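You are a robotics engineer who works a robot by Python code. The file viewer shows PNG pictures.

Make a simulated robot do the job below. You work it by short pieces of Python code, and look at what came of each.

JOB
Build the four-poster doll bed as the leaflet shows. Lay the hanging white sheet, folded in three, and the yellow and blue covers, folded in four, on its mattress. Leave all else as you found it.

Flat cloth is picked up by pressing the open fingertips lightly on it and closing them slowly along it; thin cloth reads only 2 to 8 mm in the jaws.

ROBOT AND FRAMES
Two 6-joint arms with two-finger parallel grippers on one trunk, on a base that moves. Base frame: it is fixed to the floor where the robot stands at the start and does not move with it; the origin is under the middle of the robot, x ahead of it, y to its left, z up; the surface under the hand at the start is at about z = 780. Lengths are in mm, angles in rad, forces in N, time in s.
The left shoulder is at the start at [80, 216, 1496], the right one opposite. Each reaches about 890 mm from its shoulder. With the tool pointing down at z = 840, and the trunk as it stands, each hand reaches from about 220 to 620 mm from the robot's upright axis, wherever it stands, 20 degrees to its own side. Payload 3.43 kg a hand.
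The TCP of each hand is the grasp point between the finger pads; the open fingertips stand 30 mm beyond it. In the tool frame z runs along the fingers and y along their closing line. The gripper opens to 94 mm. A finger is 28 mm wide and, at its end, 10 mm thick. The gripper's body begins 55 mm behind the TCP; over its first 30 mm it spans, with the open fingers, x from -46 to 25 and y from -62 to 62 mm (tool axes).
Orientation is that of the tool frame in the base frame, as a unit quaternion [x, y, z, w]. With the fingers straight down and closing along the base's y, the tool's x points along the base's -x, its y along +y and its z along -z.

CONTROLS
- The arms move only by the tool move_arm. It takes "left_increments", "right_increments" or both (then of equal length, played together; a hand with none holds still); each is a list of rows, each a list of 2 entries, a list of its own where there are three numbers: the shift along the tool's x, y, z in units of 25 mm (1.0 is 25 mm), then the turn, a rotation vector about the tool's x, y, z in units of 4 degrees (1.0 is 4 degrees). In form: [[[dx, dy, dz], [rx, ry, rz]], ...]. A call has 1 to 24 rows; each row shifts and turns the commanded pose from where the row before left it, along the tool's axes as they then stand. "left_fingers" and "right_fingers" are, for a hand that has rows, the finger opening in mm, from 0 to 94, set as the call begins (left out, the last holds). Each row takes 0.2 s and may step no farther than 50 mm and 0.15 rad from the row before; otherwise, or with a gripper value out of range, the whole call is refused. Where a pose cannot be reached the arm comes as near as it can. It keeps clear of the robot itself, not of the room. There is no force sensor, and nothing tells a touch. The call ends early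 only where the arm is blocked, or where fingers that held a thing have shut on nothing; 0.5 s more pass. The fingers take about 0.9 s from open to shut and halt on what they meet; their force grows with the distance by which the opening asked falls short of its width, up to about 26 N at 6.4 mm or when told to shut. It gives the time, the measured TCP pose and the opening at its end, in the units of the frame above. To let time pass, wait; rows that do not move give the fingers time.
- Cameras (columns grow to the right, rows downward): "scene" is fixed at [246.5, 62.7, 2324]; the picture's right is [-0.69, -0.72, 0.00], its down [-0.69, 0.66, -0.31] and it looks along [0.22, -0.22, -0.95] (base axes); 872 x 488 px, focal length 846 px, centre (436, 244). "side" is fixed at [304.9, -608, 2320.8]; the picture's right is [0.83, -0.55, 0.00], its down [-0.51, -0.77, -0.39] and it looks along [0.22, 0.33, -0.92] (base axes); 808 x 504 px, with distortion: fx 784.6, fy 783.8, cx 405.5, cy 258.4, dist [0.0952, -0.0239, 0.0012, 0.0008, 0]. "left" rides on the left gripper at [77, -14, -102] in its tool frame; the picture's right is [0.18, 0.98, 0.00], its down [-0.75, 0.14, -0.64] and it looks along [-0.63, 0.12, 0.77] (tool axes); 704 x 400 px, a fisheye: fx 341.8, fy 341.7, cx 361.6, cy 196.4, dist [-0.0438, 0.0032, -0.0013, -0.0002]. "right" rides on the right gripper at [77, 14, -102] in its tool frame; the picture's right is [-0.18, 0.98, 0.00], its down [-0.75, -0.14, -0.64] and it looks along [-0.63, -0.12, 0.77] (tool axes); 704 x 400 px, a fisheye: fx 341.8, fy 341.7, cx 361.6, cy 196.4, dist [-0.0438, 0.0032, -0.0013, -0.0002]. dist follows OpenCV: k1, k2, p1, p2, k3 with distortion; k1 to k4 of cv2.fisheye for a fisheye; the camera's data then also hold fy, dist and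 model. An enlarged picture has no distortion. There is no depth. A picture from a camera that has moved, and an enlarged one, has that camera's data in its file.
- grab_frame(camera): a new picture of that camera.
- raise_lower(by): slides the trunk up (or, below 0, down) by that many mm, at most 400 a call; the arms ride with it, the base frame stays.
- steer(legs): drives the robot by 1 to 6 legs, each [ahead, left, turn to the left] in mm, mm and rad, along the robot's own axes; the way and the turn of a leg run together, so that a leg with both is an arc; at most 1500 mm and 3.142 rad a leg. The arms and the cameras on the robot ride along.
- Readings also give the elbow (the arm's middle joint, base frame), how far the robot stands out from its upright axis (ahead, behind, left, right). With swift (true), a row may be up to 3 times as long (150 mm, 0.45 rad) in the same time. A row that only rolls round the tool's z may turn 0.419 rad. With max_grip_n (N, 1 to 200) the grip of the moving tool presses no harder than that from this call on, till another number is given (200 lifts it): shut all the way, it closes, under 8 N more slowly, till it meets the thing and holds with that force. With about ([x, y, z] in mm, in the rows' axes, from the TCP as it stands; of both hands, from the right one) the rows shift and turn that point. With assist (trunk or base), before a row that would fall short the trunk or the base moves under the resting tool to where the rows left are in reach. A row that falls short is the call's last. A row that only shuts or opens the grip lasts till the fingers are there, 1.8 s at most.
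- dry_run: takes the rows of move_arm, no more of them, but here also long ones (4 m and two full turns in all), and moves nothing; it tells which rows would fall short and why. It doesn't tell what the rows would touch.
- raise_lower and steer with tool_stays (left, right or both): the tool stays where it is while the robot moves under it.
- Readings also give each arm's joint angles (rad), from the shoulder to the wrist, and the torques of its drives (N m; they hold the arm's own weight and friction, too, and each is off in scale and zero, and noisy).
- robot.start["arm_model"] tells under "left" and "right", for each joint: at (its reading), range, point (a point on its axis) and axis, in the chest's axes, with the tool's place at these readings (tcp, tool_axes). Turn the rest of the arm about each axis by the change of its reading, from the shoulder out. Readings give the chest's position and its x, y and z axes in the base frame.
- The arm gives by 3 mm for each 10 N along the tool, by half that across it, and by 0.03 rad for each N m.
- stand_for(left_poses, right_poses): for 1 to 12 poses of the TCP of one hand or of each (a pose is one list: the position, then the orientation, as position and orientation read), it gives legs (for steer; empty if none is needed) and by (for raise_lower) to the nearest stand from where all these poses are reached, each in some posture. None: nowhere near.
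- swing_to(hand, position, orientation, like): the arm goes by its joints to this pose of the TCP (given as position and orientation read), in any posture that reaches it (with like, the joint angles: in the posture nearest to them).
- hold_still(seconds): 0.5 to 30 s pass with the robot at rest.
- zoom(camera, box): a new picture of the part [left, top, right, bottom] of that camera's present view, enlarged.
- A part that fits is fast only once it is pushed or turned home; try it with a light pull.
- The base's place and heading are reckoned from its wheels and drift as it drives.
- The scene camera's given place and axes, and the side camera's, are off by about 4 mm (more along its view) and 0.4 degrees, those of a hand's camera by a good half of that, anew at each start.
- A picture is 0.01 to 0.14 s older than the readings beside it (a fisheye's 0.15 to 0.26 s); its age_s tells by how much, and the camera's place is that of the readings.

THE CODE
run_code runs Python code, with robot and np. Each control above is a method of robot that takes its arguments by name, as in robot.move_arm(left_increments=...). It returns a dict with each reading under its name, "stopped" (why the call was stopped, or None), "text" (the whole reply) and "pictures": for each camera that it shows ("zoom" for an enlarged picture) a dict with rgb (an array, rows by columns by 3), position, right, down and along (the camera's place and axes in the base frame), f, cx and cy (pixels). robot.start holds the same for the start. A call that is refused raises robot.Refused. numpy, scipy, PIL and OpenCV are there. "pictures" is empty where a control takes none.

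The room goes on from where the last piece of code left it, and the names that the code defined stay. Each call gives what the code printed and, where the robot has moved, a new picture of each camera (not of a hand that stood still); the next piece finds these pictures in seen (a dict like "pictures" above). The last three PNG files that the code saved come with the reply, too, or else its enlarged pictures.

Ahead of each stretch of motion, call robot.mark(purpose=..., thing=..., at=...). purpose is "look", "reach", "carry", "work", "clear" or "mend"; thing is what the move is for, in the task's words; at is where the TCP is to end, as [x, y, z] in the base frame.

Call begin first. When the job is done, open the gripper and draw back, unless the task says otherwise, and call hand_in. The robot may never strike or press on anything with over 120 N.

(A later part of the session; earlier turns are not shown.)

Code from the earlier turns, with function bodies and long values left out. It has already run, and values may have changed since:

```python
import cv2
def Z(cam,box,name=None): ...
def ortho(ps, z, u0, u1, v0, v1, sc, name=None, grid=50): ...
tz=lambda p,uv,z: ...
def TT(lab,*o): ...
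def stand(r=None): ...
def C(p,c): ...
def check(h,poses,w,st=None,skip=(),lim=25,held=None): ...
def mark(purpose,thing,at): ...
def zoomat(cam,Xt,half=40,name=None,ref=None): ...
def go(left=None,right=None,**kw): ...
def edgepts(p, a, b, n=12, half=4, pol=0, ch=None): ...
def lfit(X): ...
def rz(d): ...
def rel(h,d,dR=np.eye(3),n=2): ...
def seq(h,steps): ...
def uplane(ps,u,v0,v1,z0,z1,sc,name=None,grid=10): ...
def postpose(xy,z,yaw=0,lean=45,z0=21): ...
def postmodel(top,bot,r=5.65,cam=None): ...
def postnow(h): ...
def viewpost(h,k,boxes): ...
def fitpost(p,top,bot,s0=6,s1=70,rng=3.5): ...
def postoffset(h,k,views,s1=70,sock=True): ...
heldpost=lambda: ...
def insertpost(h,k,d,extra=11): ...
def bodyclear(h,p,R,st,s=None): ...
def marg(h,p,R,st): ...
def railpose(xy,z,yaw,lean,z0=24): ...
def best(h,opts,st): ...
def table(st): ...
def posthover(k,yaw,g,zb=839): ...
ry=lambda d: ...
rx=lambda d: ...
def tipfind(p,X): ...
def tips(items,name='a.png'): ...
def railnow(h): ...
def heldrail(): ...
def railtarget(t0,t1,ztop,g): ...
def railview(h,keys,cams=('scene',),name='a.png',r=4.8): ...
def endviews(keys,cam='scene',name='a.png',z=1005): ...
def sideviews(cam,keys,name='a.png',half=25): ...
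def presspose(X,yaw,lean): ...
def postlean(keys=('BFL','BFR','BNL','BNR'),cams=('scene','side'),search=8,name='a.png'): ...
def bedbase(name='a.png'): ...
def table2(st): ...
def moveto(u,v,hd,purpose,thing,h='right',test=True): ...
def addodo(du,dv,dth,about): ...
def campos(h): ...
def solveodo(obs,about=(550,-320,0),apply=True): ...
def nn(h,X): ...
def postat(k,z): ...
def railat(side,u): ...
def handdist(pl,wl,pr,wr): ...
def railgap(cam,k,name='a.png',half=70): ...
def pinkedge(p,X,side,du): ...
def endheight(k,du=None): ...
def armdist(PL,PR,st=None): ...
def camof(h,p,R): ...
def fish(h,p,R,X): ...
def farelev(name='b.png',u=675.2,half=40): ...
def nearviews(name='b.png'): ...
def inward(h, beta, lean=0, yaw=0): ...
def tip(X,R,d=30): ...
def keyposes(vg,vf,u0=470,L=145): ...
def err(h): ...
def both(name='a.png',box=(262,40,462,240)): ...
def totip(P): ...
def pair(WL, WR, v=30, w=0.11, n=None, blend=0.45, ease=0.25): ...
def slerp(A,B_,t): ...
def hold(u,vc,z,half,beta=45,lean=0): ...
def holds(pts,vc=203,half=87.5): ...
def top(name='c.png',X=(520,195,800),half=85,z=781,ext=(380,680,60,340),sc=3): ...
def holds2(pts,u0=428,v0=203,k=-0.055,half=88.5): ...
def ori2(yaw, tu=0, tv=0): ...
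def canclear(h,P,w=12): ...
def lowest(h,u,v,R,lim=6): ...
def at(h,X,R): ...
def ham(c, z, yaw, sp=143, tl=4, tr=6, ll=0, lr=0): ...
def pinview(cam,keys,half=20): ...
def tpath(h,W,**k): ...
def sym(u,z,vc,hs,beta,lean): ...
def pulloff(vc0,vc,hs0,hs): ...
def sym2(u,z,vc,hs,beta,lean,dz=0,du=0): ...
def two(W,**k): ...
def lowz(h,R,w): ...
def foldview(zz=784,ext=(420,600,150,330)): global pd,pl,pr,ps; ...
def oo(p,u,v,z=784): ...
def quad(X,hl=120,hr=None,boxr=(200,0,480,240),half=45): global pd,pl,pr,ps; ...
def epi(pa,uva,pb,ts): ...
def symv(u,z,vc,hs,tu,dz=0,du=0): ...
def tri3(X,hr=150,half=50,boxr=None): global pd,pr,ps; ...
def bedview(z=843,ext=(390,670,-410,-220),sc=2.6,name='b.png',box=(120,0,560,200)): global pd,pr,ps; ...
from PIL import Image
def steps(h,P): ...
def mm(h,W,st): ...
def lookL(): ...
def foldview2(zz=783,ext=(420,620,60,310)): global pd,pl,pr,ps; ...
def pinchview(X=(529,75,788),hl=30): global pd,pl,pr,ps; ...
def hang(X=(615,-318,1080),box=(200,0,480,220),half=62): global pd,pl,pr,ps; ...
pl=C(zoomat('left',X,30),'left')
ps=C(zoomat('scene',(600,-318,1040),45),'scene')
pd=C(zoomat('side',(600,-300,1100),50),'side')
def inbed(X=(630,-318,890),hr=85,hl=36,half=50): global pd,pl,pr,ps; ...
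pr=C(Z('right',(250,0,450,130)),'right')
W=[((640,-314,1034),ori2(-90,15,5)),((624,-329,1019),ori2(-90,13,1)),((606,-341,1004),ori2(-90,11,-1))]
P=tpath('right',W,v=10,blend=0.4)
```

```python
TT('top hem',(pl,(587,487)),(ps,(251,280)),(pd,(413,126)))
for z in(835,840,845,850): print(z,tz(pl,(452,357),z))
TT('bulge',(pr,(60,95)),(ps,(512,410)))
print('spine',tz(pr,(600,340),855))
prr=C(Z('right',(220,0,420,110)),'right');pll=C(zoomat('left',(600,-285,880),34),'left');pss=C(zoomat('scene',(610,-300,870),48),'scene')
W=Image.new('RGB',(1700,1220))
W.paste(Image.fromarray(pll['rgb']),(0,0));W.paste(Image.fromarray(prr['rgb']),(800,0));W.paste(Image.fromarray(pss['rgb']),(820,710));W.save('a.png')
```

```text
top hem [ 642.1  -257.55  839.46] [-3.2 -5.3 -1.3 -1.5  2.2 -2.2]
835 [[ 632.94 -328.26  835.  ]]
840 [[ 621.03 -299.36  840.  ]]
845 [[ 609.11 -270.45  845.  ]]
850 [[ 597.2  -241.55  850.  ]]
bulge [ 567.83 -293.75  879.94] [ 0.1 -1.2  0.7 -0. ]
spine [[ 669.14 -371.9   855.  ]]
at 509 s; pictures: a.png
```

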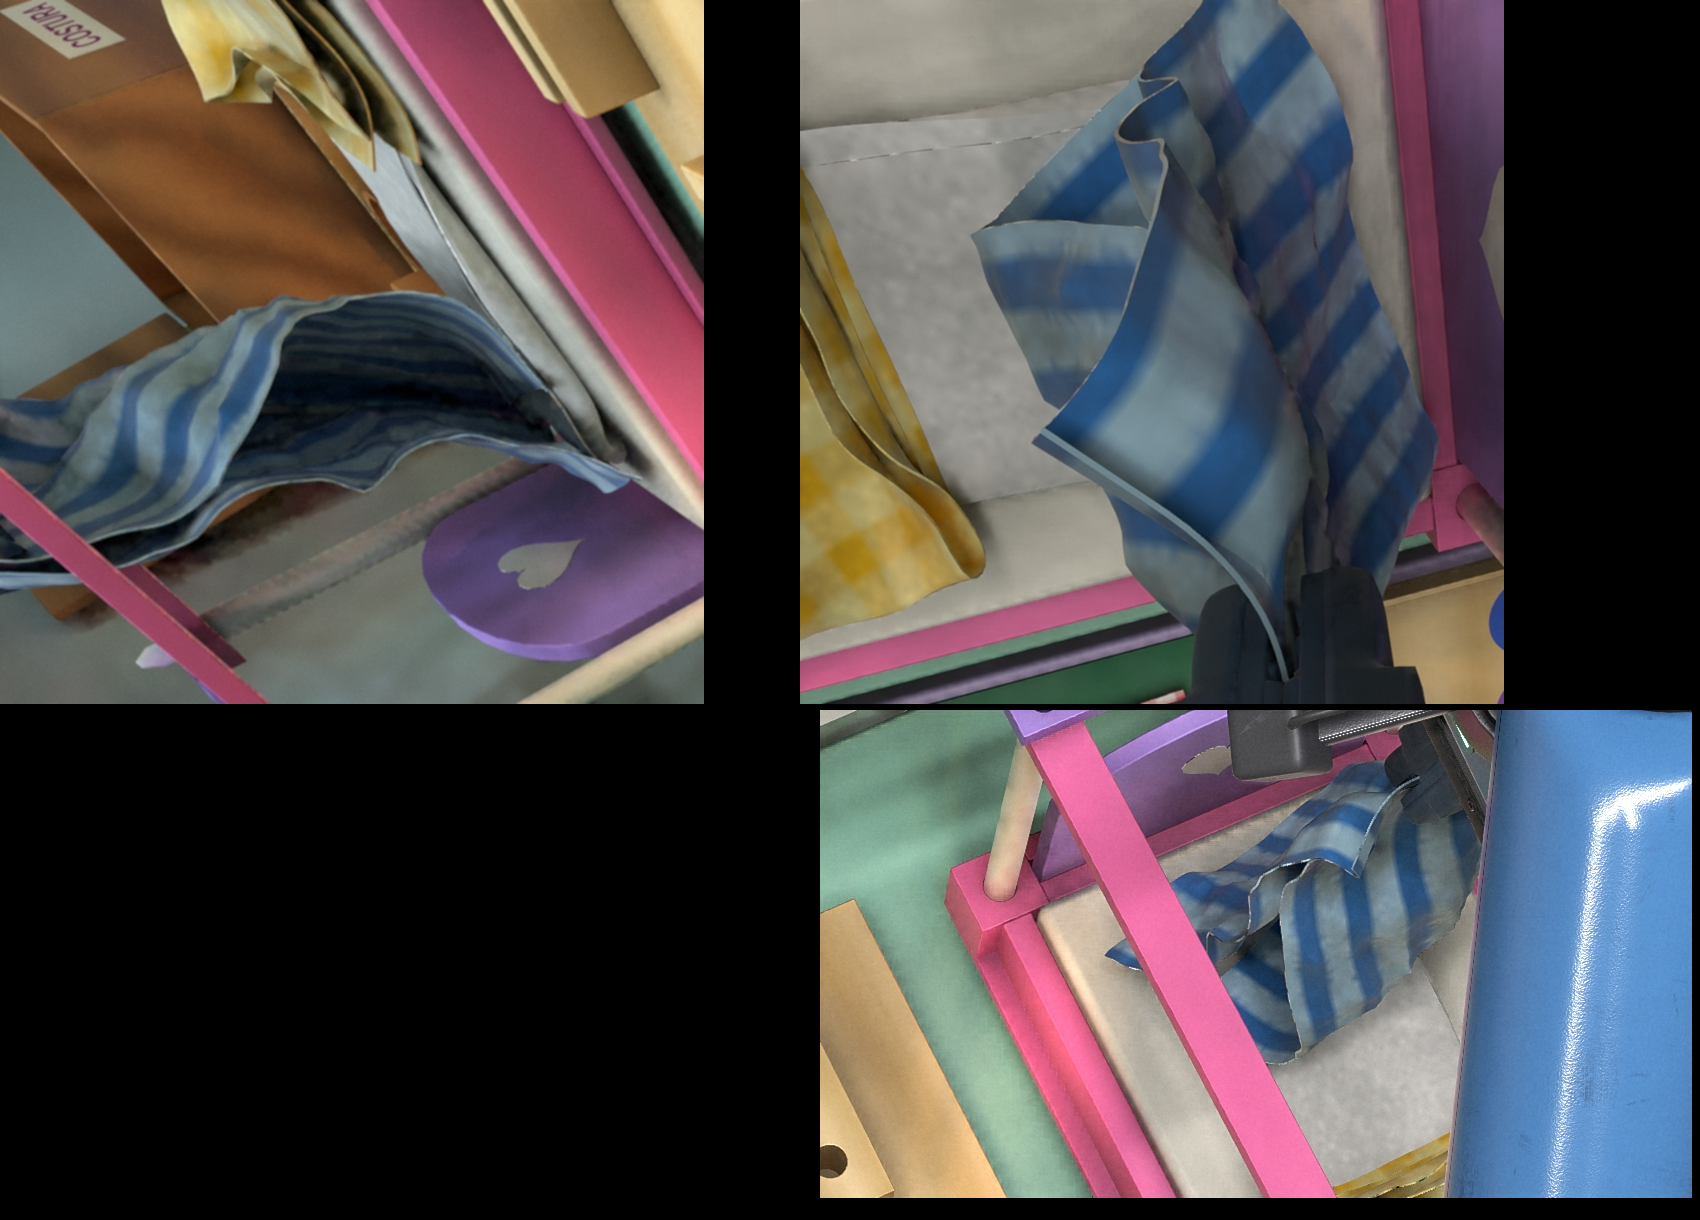

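```python
W=[((622,-333,1024),ori2(-90,13,0)),((640,-324,1047),ori2(-90,15,2)),((653,-321,1053),ori2(-90,16,3))]
P=tpath('right',W,v=13)
print(len(P),[float(round(marg('right',*p,stand()),2)) for p in P]);check('right',P,3,skip=('cloths',),lim=40)
mark('mend','blue cover',P[-1][0])
r=go(None,P)
```

```text
7 [0.17, 0.16, 0.15, 0.14, 0.14, 0.15, 0.15]
right rows 7 joint margin 0.14 {'cam/shelf': (32.5, 6)}
left [443.28 330.17 904.3 ] err [-0.25 -0.19  0.3 ] [0. 0. 0.] w 13.9 tq [-1.0, 4.19, 0.07, 8.12, 0.74, 0.2, 0.0]
right [ 646.   -322.34 1080.5 ] err [ 1.27  0.17 -1.3 ] [0.08 0.18 0.14] w 2.7 tq [1.07, 20.31, -0.65, 8.18, 0.44, 0.23, 0.24]
t 510.2 stopped None stand [  41.12  134.49    0.   1432.6 ]
at 510 s; pictures: scene, right, side
```

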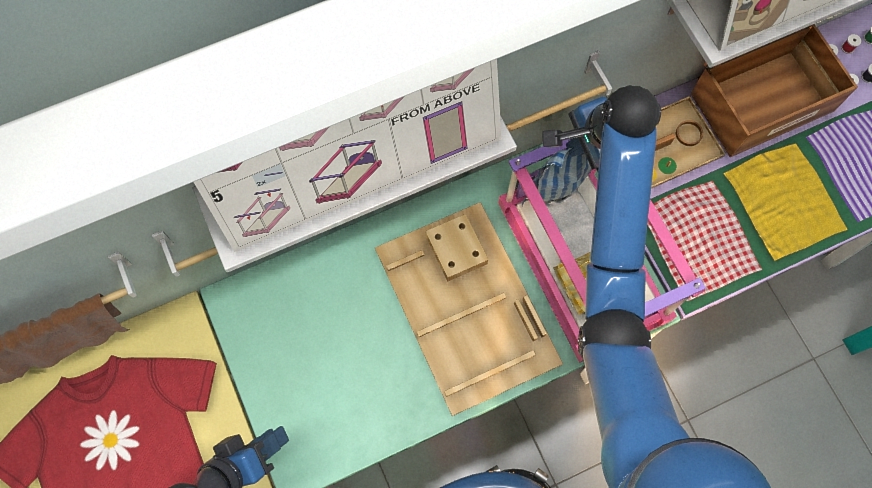

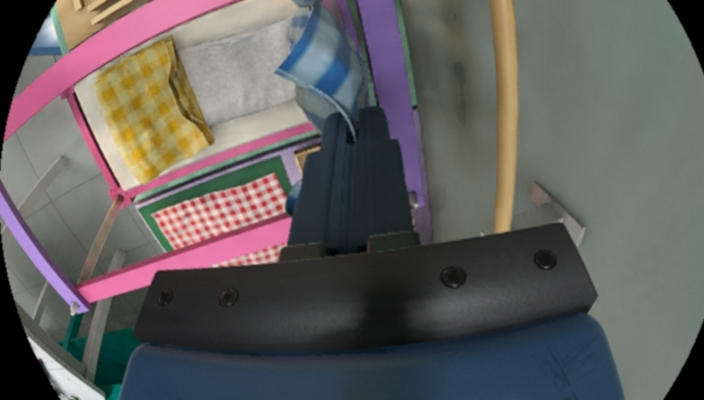

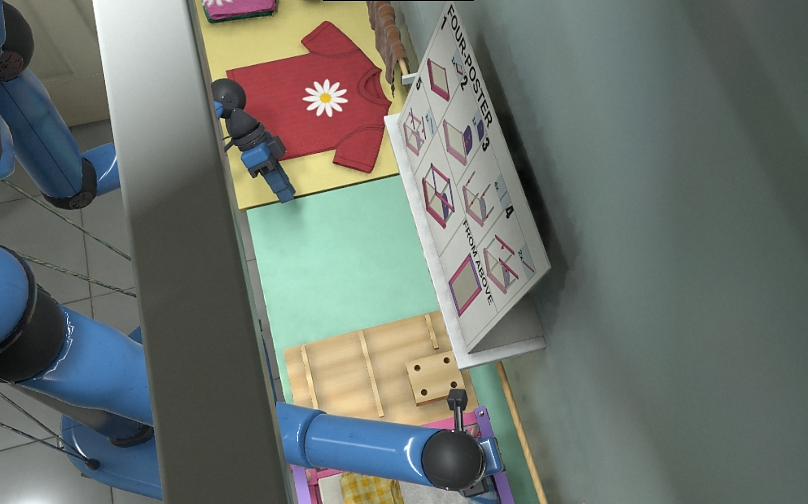

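```python
inbed((635,-300,865),hr=80,hl=26,half=36)
```

```text
at 511 s; pictures: a.png
```

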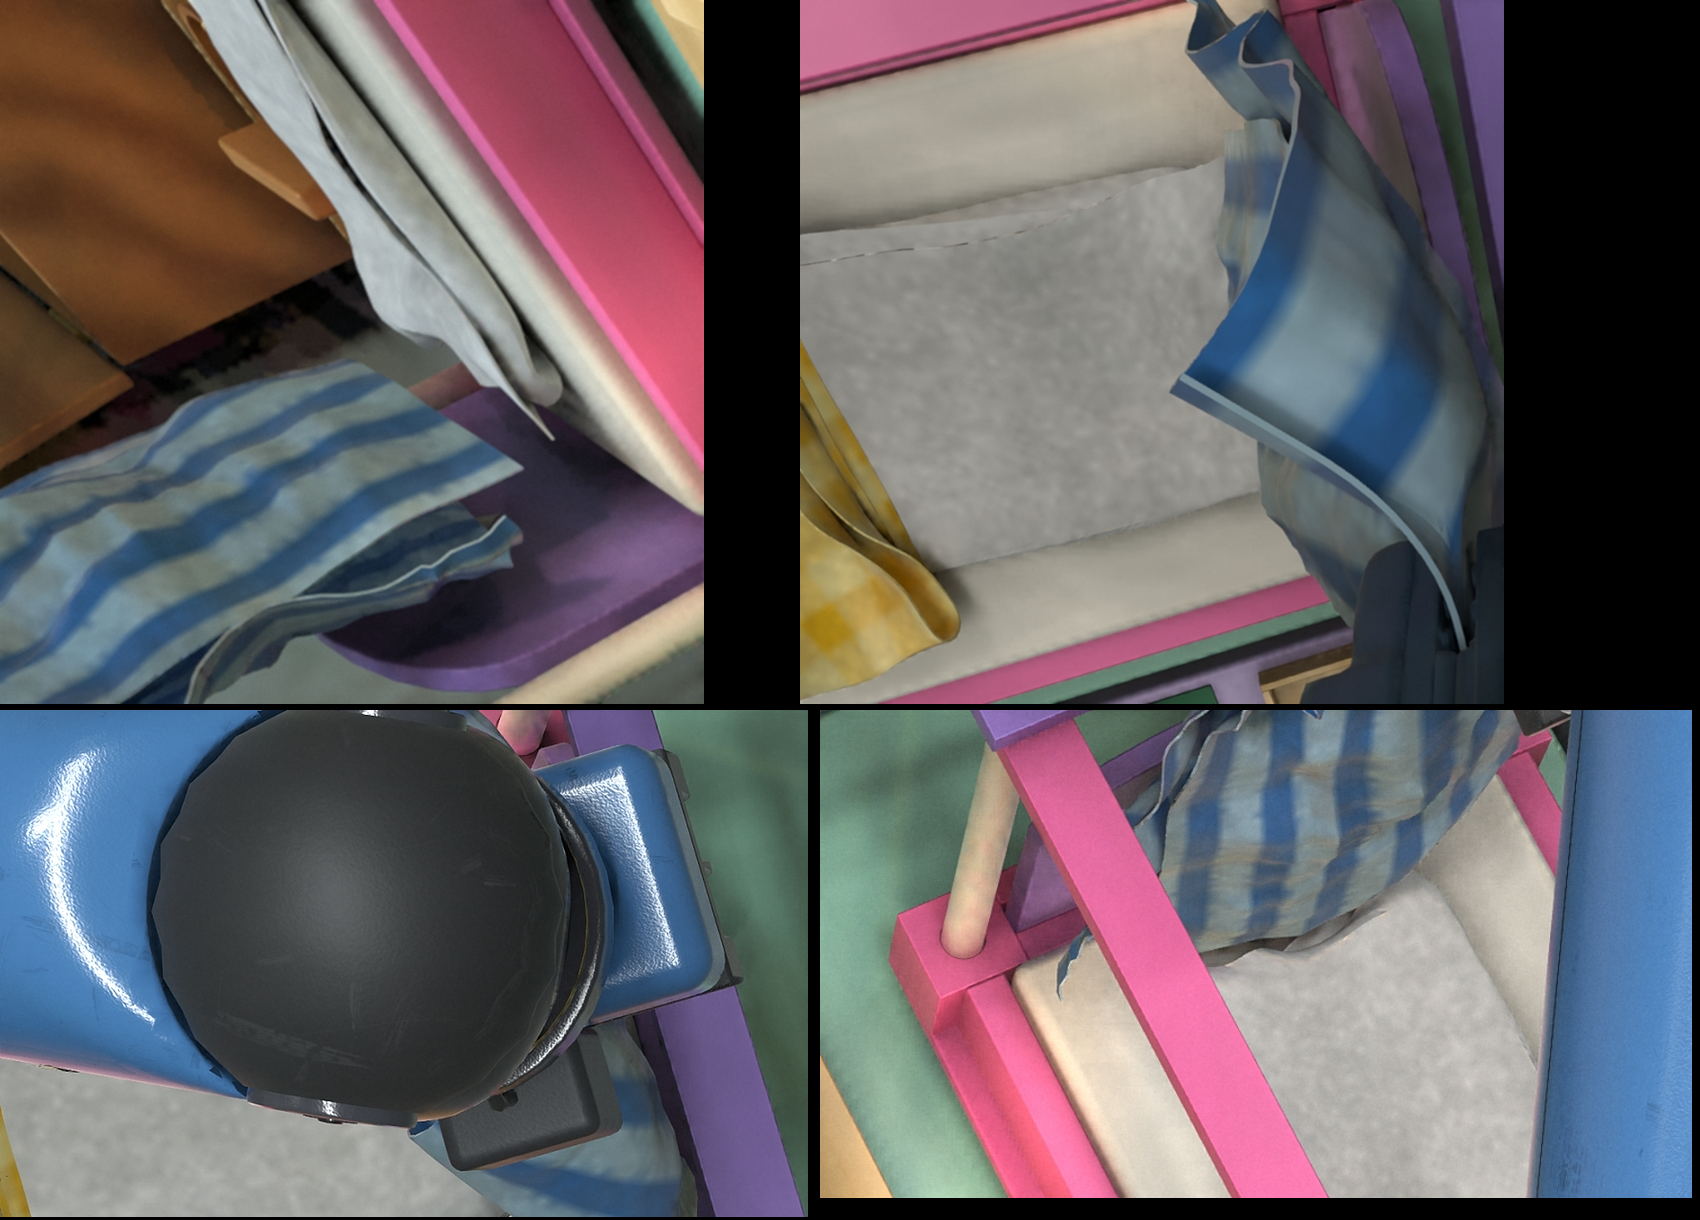

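```python
TT('bottom hem',(pl,(523,468)),(pr,(425,130)));TT('top hem',(pl,(505,515)),(ps,(241,290)));TT('apex',(pl,(362,362)),(ps,(520,210)));TT('apex',(pl,(362,362)),(ps,(560,192)))
TT('upper hem top',(pr,(380,378)),(ps,(497,3)))
a=zoomat('scene',(645,-320,1030),26);b=Z('right',(270,0,400,150));c=zoomat('left',(640,-300,1000),26)
W=Image.new('RGB',(1700,1220));W.paste(Image.fromarray(c['rgb']),(0,0));W.paste(Image.fromarray(b['rgb']),(800,0));W.paste(Image.fromarray(a['rgb']),(820,710));W.save('a.png')
```

```text
bottom hem [ 651.8  -271.41  856.49] [ 0.2  0.2 -0.2  0.2]
top hem [ 645.23 -242.84  871.42] [-1.1 -1.6 -1.2 -1. ]
apex [ 636.36 -324.91  864.08] [-0.5 -0.7 -0.5 -0.4]
apex [ 639.17 -337.25  862.23] [-6.3 -9.2 -6.3 -6. ]
upper hem top [ 629.05 -281.23 1061.11] [ 0.2  6.7 -2.6  0.4]
at 511 s; pictures: a.png
```

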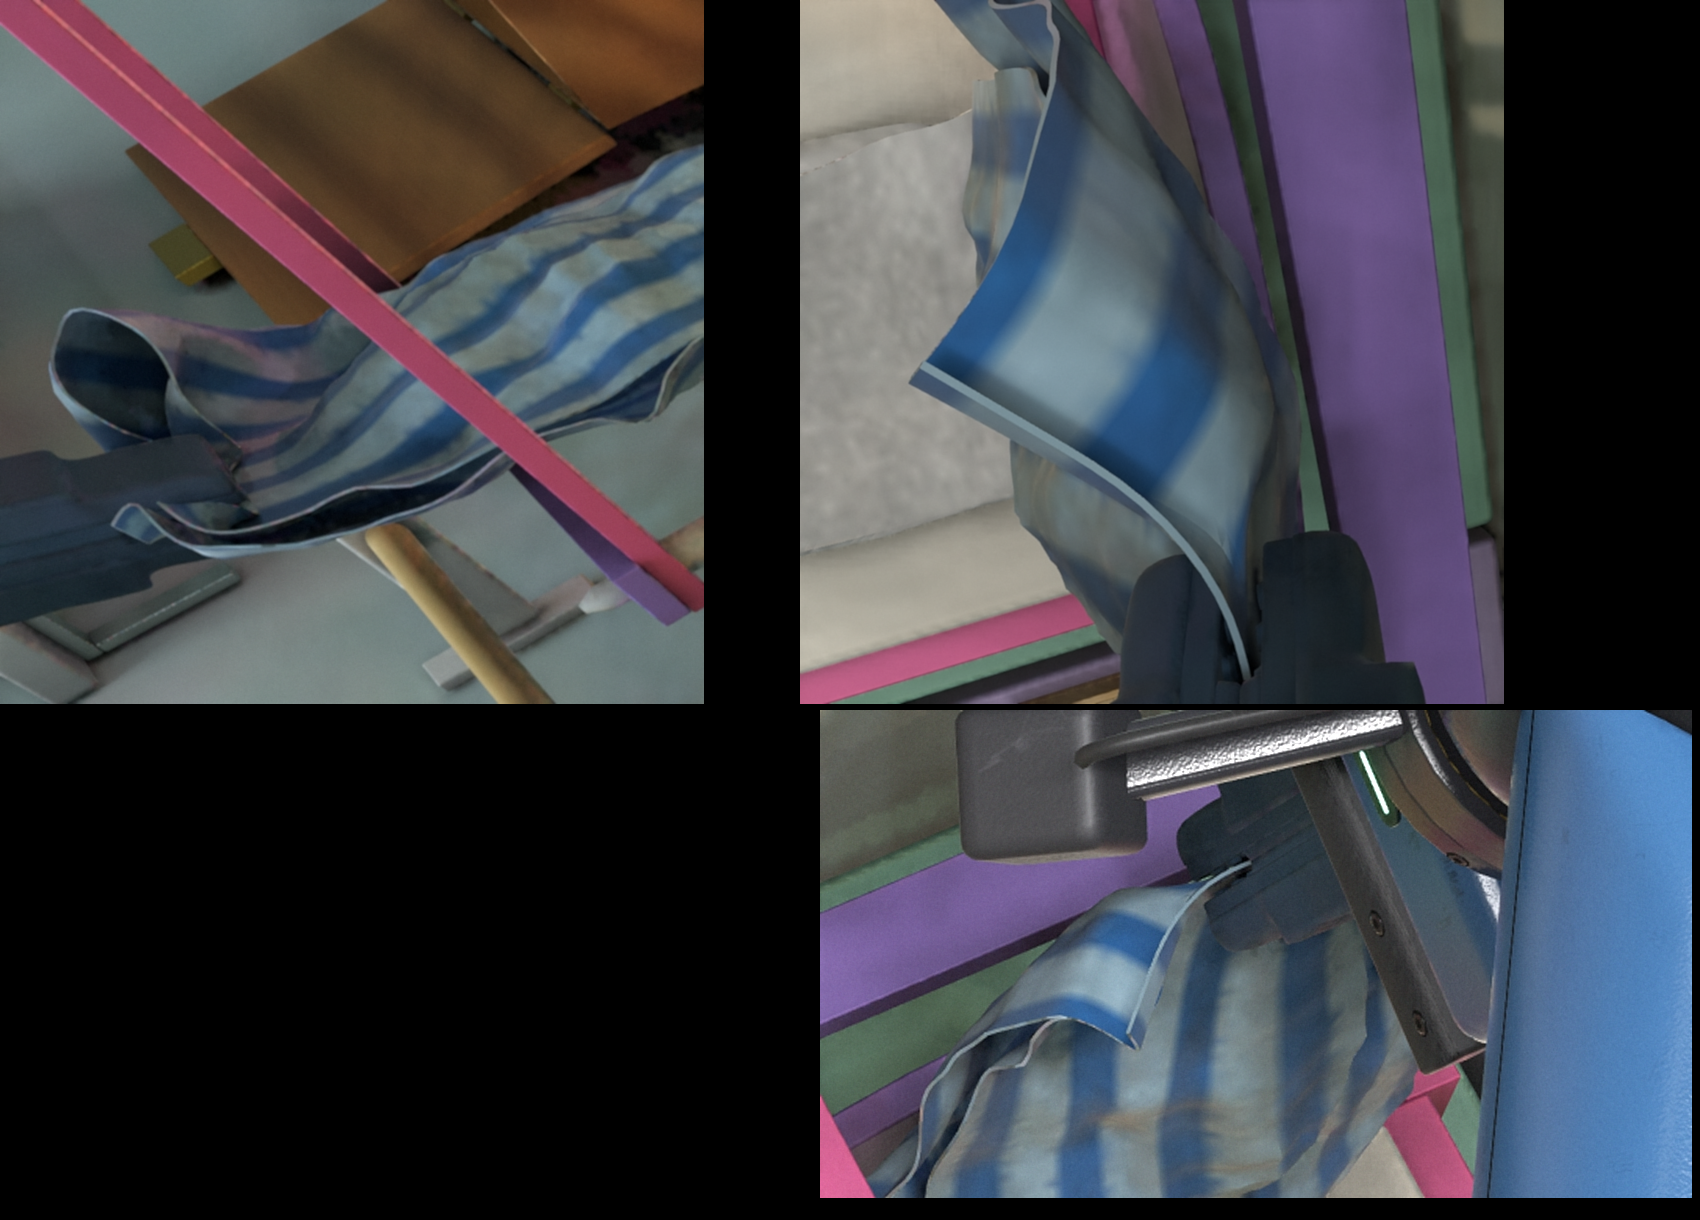

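```python
W=[((652,-321,1039),ori2(-90,15,3)),((641,-321,1025),ori2(-90,14,3)),((615,-321,1006),ori2(-90,12,2)),((587,-320,987),ori2(-90,10,2))]
P=tpath('right',W,v=10,blend=0.4)
print(len(P),[float(round(marg('right',*p,stand()),2)) for p in P]);check('right',P,3,skip=('cloths',),lim=40);print([round(canclear('right',p)) for p in P])
mark('work','blue cover',P[-1][0])
r=go(None,P)
inbed((620,-300,855),hr=85,hl=26,half=36)
```

```text
13 [0.16, 0.16, 0.17, 0.17, 0.17, 0.17, 0.17, 0.16, 0.16, 0.15, 0.15, 0.15, 0.14]
right rows 13 joint margin 0.14 {'cam/shelf': (29.8, 2), 'finger/purF': (34.6, 4)}
[52, 47, 40, 34, 32, 34, 38, 44, 52, 59, 59, 58, 58]
left [443.19 330.14 904.4 ] err [-0.35 -0.22  0.4 ] [-0.11 -0.01 -0.01] w 13.9 tq [-0.86, 4.21, -0.19, 8.49, 0.7, 0.21, 0.03]
right [ 582.88 -321.88 1015.9 ] err [ 1.09 -0.85 -0.63] [-0.07  0.11  0.23] w 2.7 tq [0.63, 17.35, -0.78, 8.64, 0.44, -0.08, 0.25]
t 514.3 stopped None stand [  40.81  134.49    0.   1432.6 ]
at 514 s; pictures: scene, right, side, a.png
```

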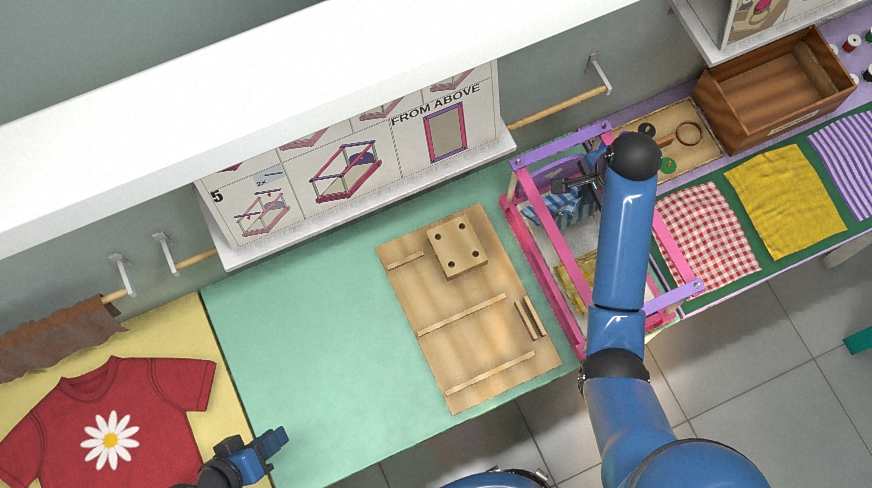

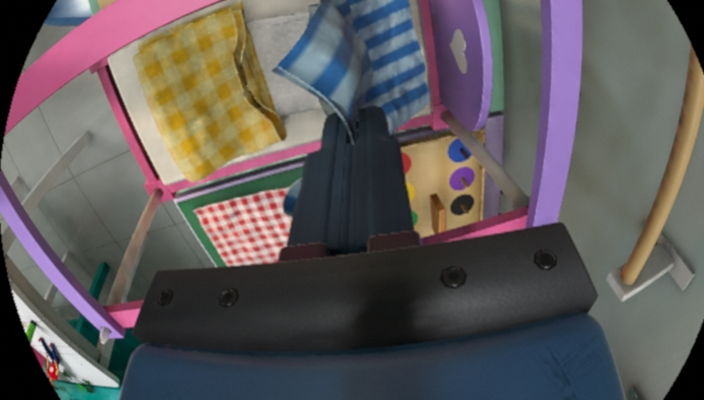

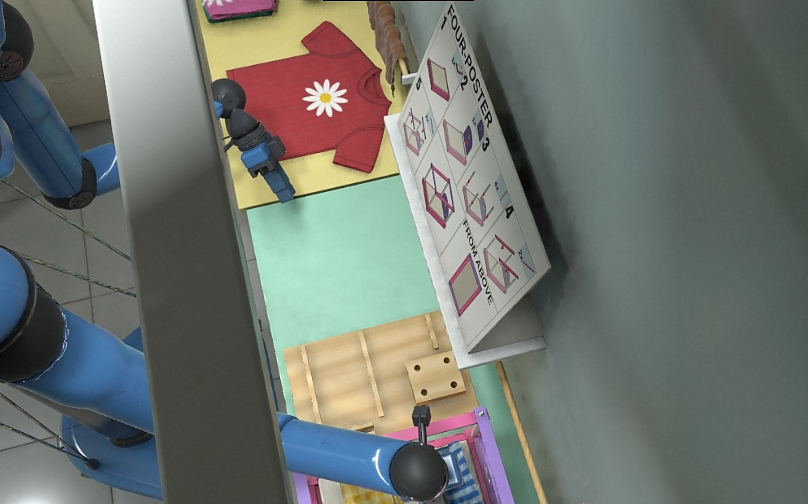

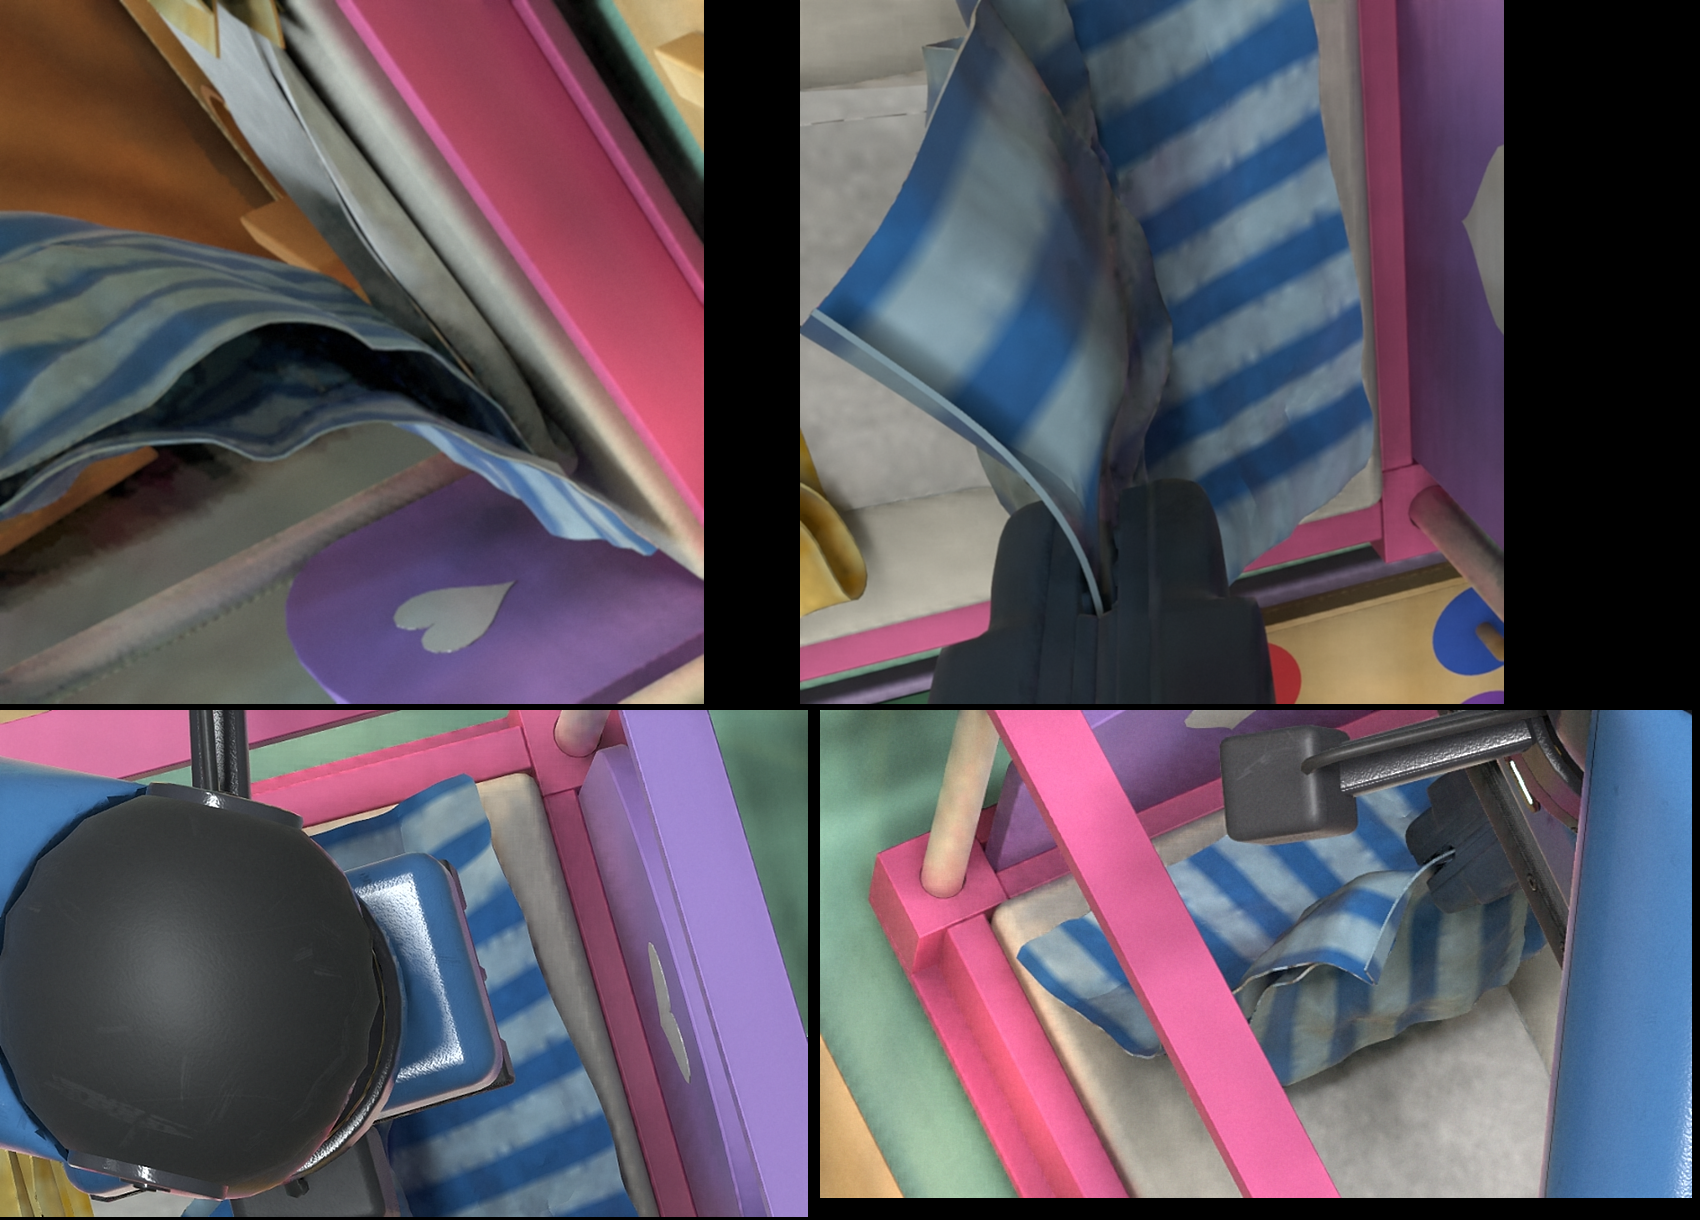

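```python
TT('top hem',(pl,(657,550)),(ps,(199,240)),(pd,(472,64)))
print('end',tz(pr,(512,20),850),tz(pr,(560,300),850),tz(pr,(570,440),850),tz(pr,(500,515),850))
TT('bottom bulge',(pr,(122,47)),(ps,(463,377)))
e=C(zoomat('left',(630,-265,845),13),'left');f=C(Z('right',(230,0,440,140)),'right');g=C(zoomat('scene',(620,-265,845),18),'scene')
W=Image.new('RGB',(1700,1220));W.paste(Image.fromarray(e['rgb']),(0,0));W.paste(Image.fromarray(f['rgb']),(800,0));W.paste(Image.fromarray(g['rgb']),(820,710));W.save('a.png')
```

```text
top hem [ 654.93 -244.43  838.09] [-1.2 -1.3 -2.3 -1.1 -0.5  1.3]
end [[ 657.78 -280.47  850.  ]] [[ 663.8  -335.83  850.  ]] [[ 664.03 -369.15  850.  ]] [[ 644.78 -384.04  850.  ]]
bottom bulge [ 577.19 -271.03  897.65] [-16.8  39.6 -22.8  -6.3]
at 514 s; pictures: a.png
```

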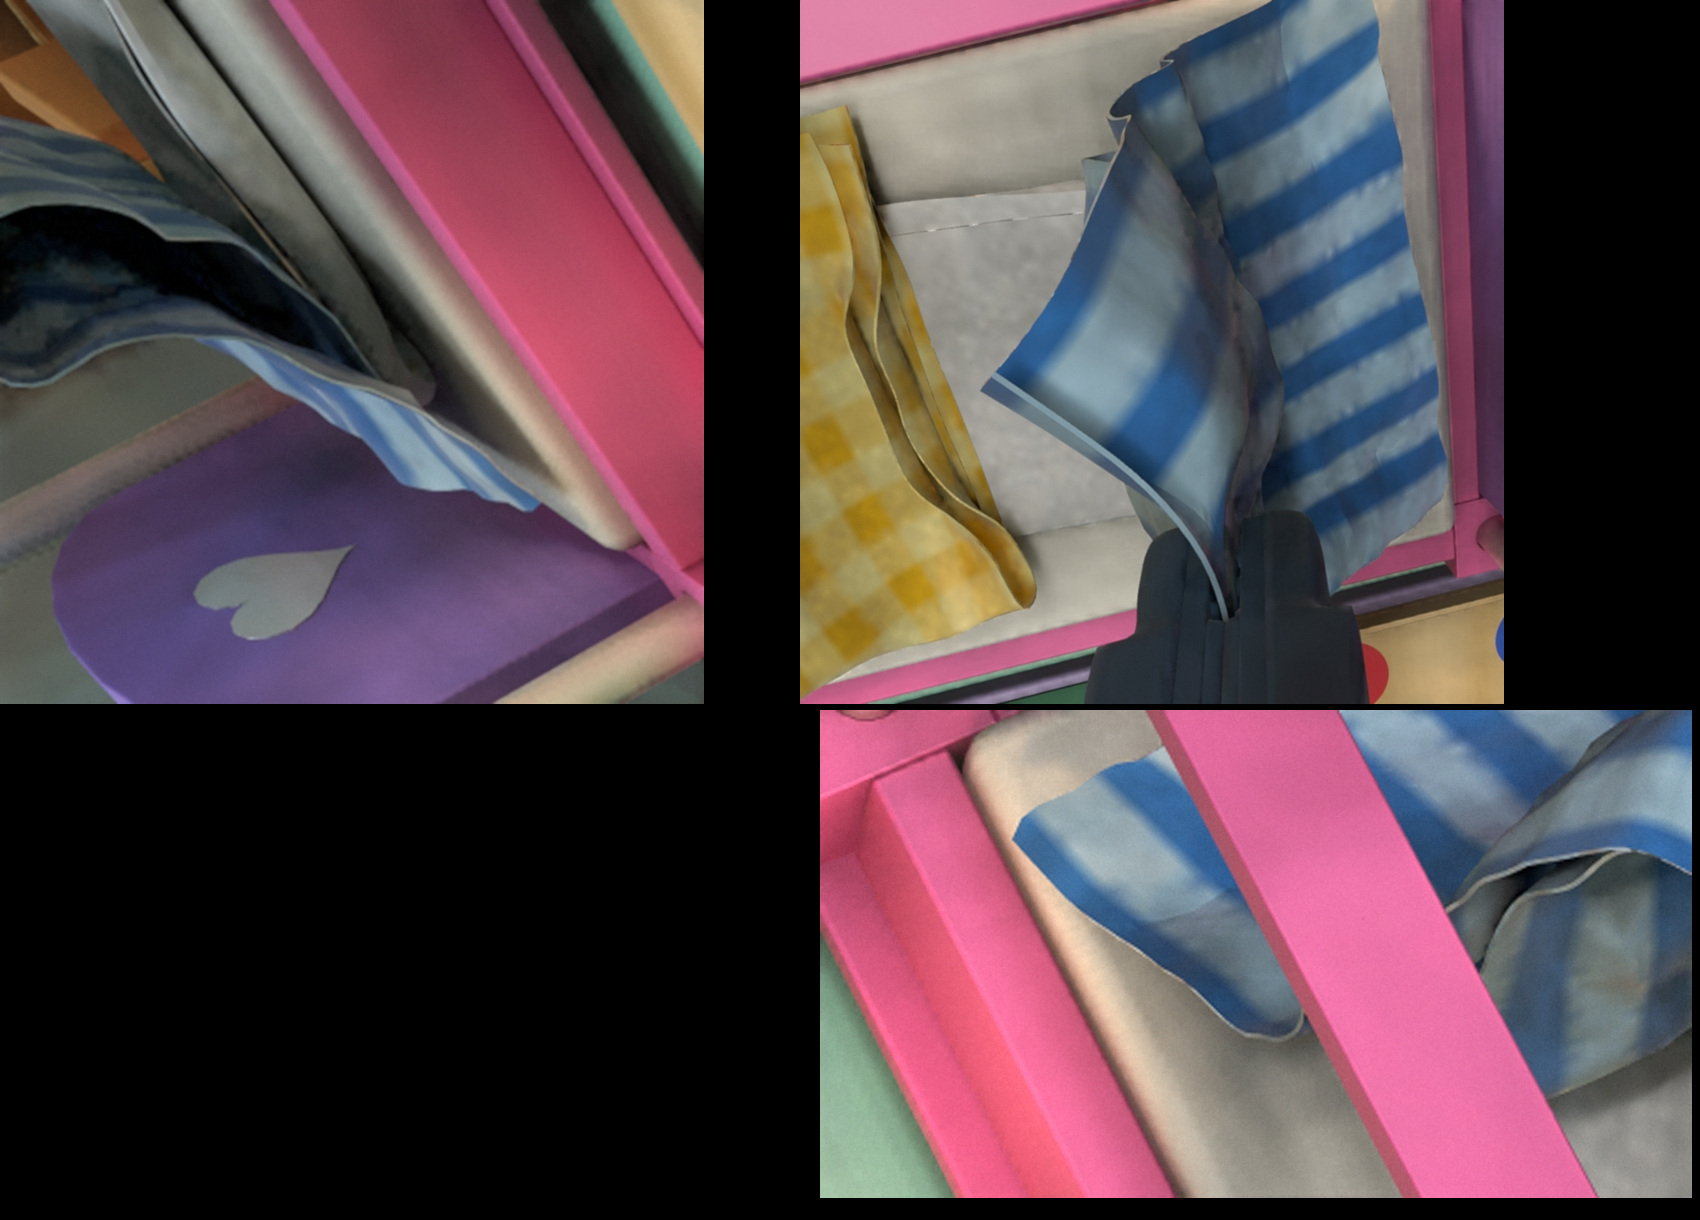

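```python
st=stand()
for w in(12,34):
  print('opening',w)
  for tu in(-12,-8,-4,0,5,10,15,20):
    print(tu,[(u,round(canclear('right',tip((u,-313,885),ori2(-90,tu,6)),w)),float(round(marg('right',*tip((u,-313,885),ori2(-90,tu,6)),st),2))) for u in(595,605,615,625,635,645)])
```

```text
opening 12
-12 [(595, 5, 0.18), (605, -3, 0.07), (615, -4, -0.09), (625, -4, -1.0), (635, -4, -1.0), (645, -4, -1.0)]
-8 [(595, 15, 0.32), (605, 5, 0.25), (615, -4, 0.16), (625, -4, 0.04), (635, -3, -0.15), (645, -4, -1.0)]
-4 [(595, 19, 0.33), (605, 14, 0.36), (615, 4, 0.31), (625, -4, 0.23), (635, -4, 0.13), (645, -4, 0.0)]
0 [(595, 20, 0.35), (605, 20, 0.37), (615, 12, 0.4), (625, 2, 0.36), (635, -4, 0.29), (645, -4, 0.2)]
5 [(595, 21, 0.38), (605, 21, 0.4), (615, 21, 0.42), (625, 11, 0.45), (635, 1, 0.43), (645, -4, 0.36)]
10 [(595, 21, 0.43), (605, 21, 0.45), (615, 21, 0.46), (625, 20, 0.49), (635, 10, 0.51), (645, 0, 0.48)]
15 [(595, 19, 0.48), (605, 19, 0.5), (615, 19, 0.52), (625, 19, 0.53), (635, 18, 0.55), (645, 9, 0.57)]
20 [(595, 17, 0.54), (605, 17, 0.56), (615, 17, 0.57), (625, 17, 0.59), (635, 17, 0.61), (645, 17, 0.63)]
opening 34
-12 [(595, 5, 0.18), (605, -3, 0.07), (615, -4, -0.09), (625, -4, -1.0), (635, -4, -1.0), (645, -4, -1.0)]
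-8 [(595, 15, 0.32), (605, 5, 0.25), (615, -4, 0.16), (625, -4, 0.04), (635, -3, -0.15), (645, -4, -1.0)]
-4 [(595, 19, 0.33), (605, 14, 0.36), (615, 4, 0.31), (625, -4, 0.23), (635, -4, 0.13), (645, -4, 0.0)]
0 [(595, 20, 0.35), (605, 20, 0.37), (615, 12, 0.4), (625, 2, 0.36), (635, -4, 0.29), (645, -4, 0.2)]
5 [(595, 21, 0.38), (605, 21, 0.4), (615, 21, 0.42), (625, 11, 0.45), (635, 1, 0.43), (645, -4, 0.36)]
10 [(595, 21, 0.43), (605, 21, 0.45), (615, 21, 0.46), (625, 20, 0.49), (635, 10, 0.51), (645, 0, 0.48)]
15 [(595, 19, 0.48), (605, 19, 0.5), (615, 19, 0.52), (625, 19, 0.53), (635, 18, 0.55), (645, 9, 0.57)]
20 [(595, 17, 0.54), (605, 17, 0.56), (615, 17, 0.57), (625, 17, 0.59), (635, 17, 0.61), (645, 17, 0.63)]
at 514 s; pictures: none, as the robot has not moved
```

```python
W=[((556,-320,964),ori2(-90,5,3)),((518,-320,940),ori2(-90,4,4))]
P=tpath('right',W,v=13,blend=0.4)
print(len(P),[float(round(marg('right',*p,stand()),2)) for p in P]);print([round(canclear('right',p)) for p in P])
mark('work','blue cover',P[-1][0])
r=go(None,P)
def bed2(z=852,ext=(500,690,-420,-210)):
    global pr,pd,ps,pl
    pr=C(zoomat('right',(595,-316,850),120),'right');pl=C(zoomat('left',(590,-280,870),34),'left');ps=C(zoomat('scene',(600,-316,850),50),'scene');pd=C(zoomat('side',(600,-300,850),48),'side')
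    o=[cv2.resize(ortho([p],z,*ext,3.4,None,20),(704,637)) for p in(ps,pd)]
    Image.fromarray(np.vstack([np.hstack([pl['rgb'],pr['rgb']]),np.hstack(o)])).save('a.png')
bed2()
```

```text
9 [0.14, 0.13, 0.12, 0.11, 0.1, 0.1, 0.1, 0.11, 0.11]
[58, 57, 57, 56, 56, 55, 54, 51, 49]
left [443.09 330.1  904.4 ] err [-0.44 -0.25  0.4 ] [0. 0. 0.] w 13.9 tq [-0.8, 3.98, -0.09, 8.53, 0.69, 0.23, 0.02]
right [ 516.66 -322.88  969.2 ] err [ 0.76 -0.79 -0.65] [-0.16  0.11 -0.07] w 2.7 tq [0.88, 15.75, -0.69, 8.47, 0.41, -0.06, 0.17]
t 516.4 stopped None stand [  40.71  134.46    0.   1432.6 ]
at 517 s; pictures: scene, right, side, a.png
```

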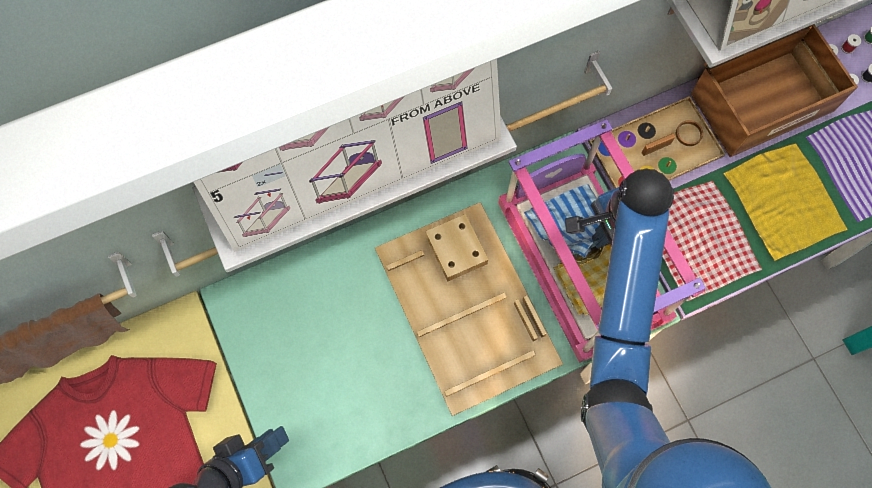

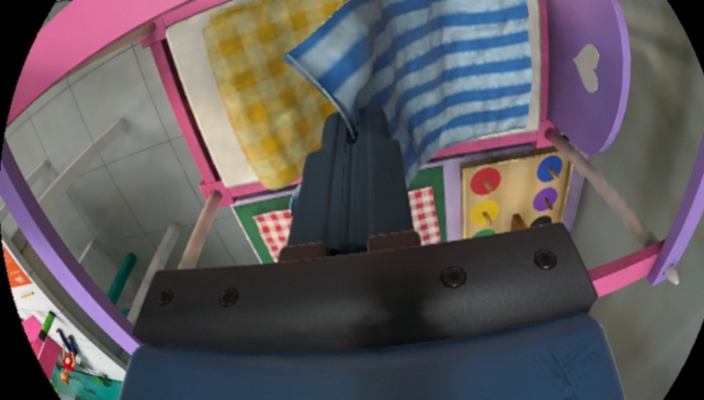

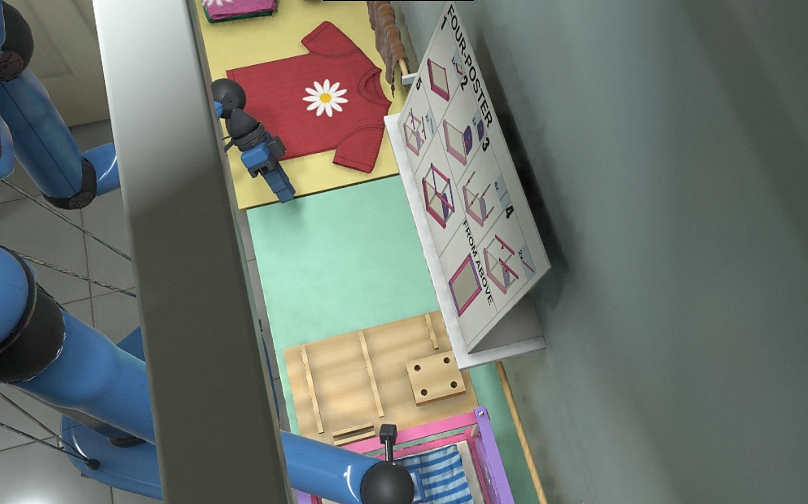

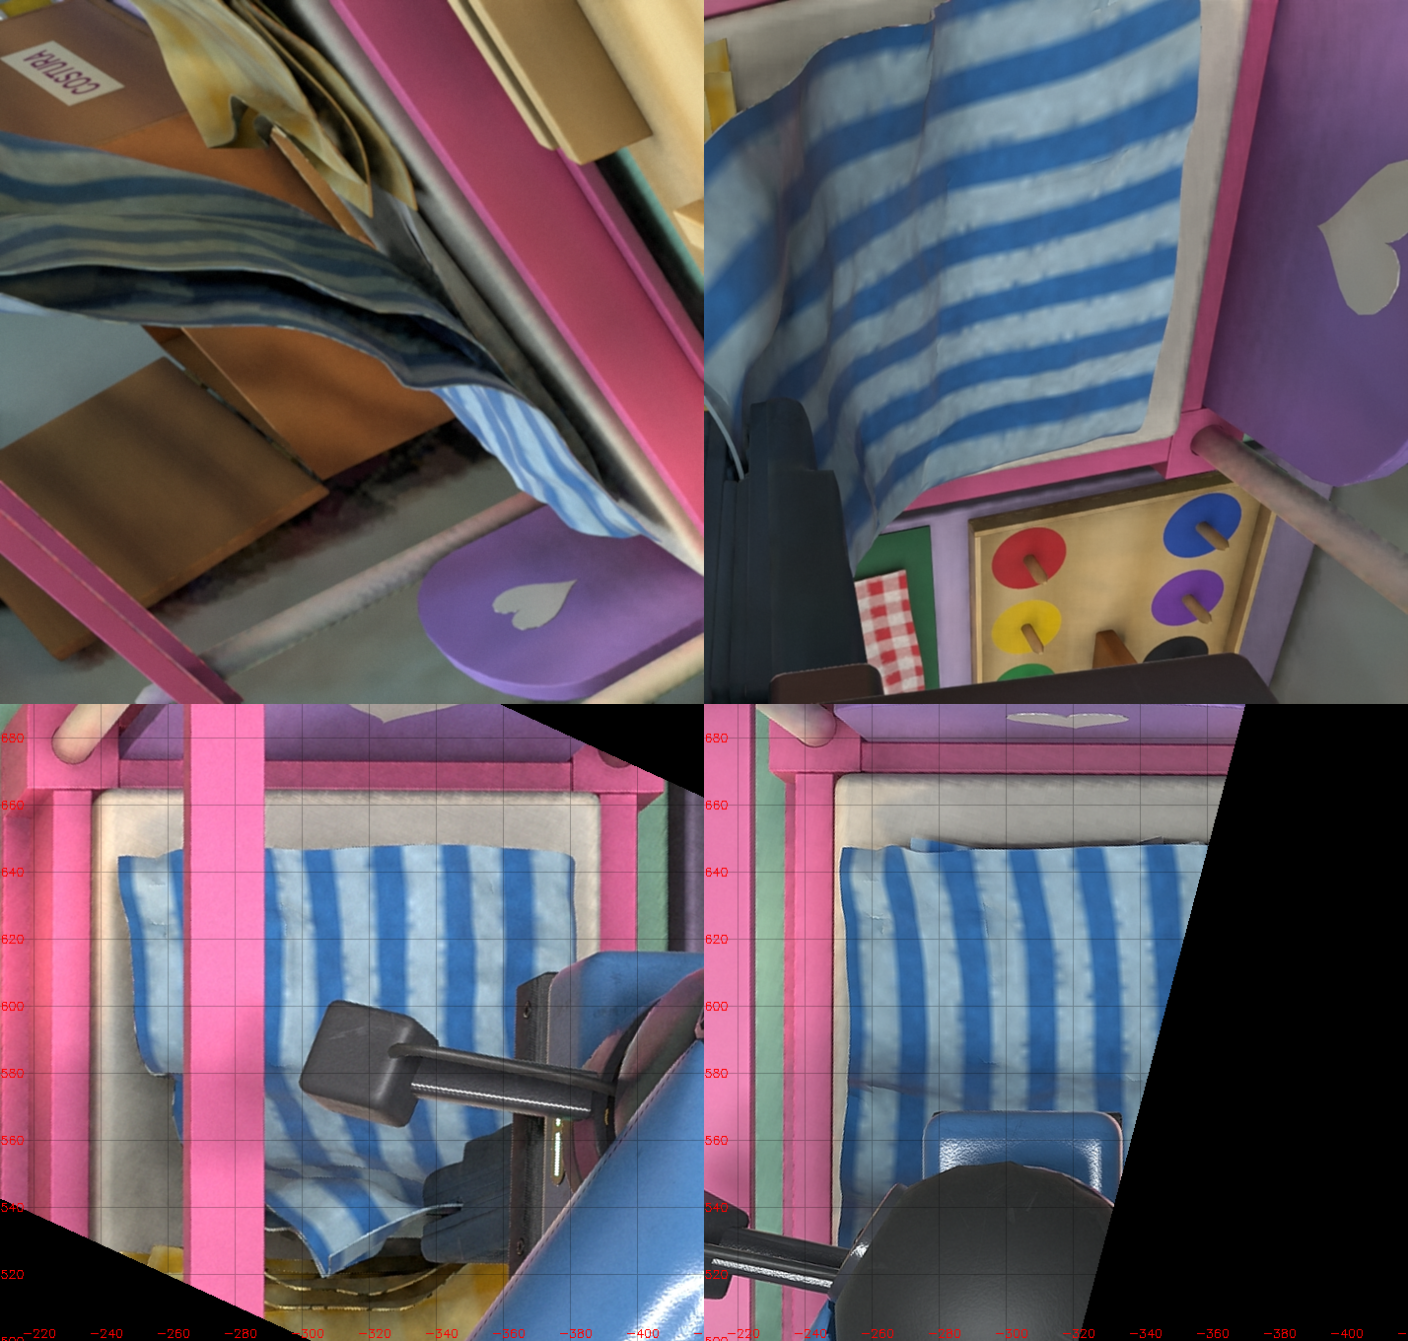

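```python
W=[((545,-317,932),ori2(-90,1,5)),((571,-315,923),ori2(-90,-3,6)),((595,-314,905),ori2(-90,-2,6)),((614,-314,884),ori2(-90,1,6))]
P=tpath('right',W,v=13,blend=0.4)
print(len(P),[float(round(marg('right',*p,stand()),2)) for p in P]);print([round(canclear('right',p)) for p in P]);check('right',P,3,skip=('cloths',),lim=25)
assert min(canclear('right',p) for p in P)>12
mark('work','blue cover',P[-1][0])
r=go(None,P)
bed2()
```

```text
11 [0.11, 0.11, 0.12, 0.14, 0.15, 0.19, 0.24, 0.29, 0.34, 0.38, 0.4]
[49, 47, 44, 40, 36, 31, 26, 22, 21, 17, 15]
right rows 11 joint margin 0.11 {'body/railR': (20.3, 10), 'body/purF': (14.9, 10), 'cam/railL': (19.5, 10)}
left [443.19 330.14 904.3 ] err [-0.35 -0.22  0.3 ] [-0.11 -0.01 -0.01] w 13.9 tq [-0.74, 4.24, -0.27, 8.39, 0.7, 0.24, 0.03]
right [ 614.15 -317.62  913.3 ] err [ 0.67 -0.48 -0.53] [-0.08  0.39  0.28] w 2.7 tq [0.86, 20.21, -0.7, 8.68, 0.43, -0.31, 0.2]
t 519.3 stopped None stand [  40.9   134.52    0.   1432.6 ]
at 519 s; pictures: scene, right, side, a.png
```

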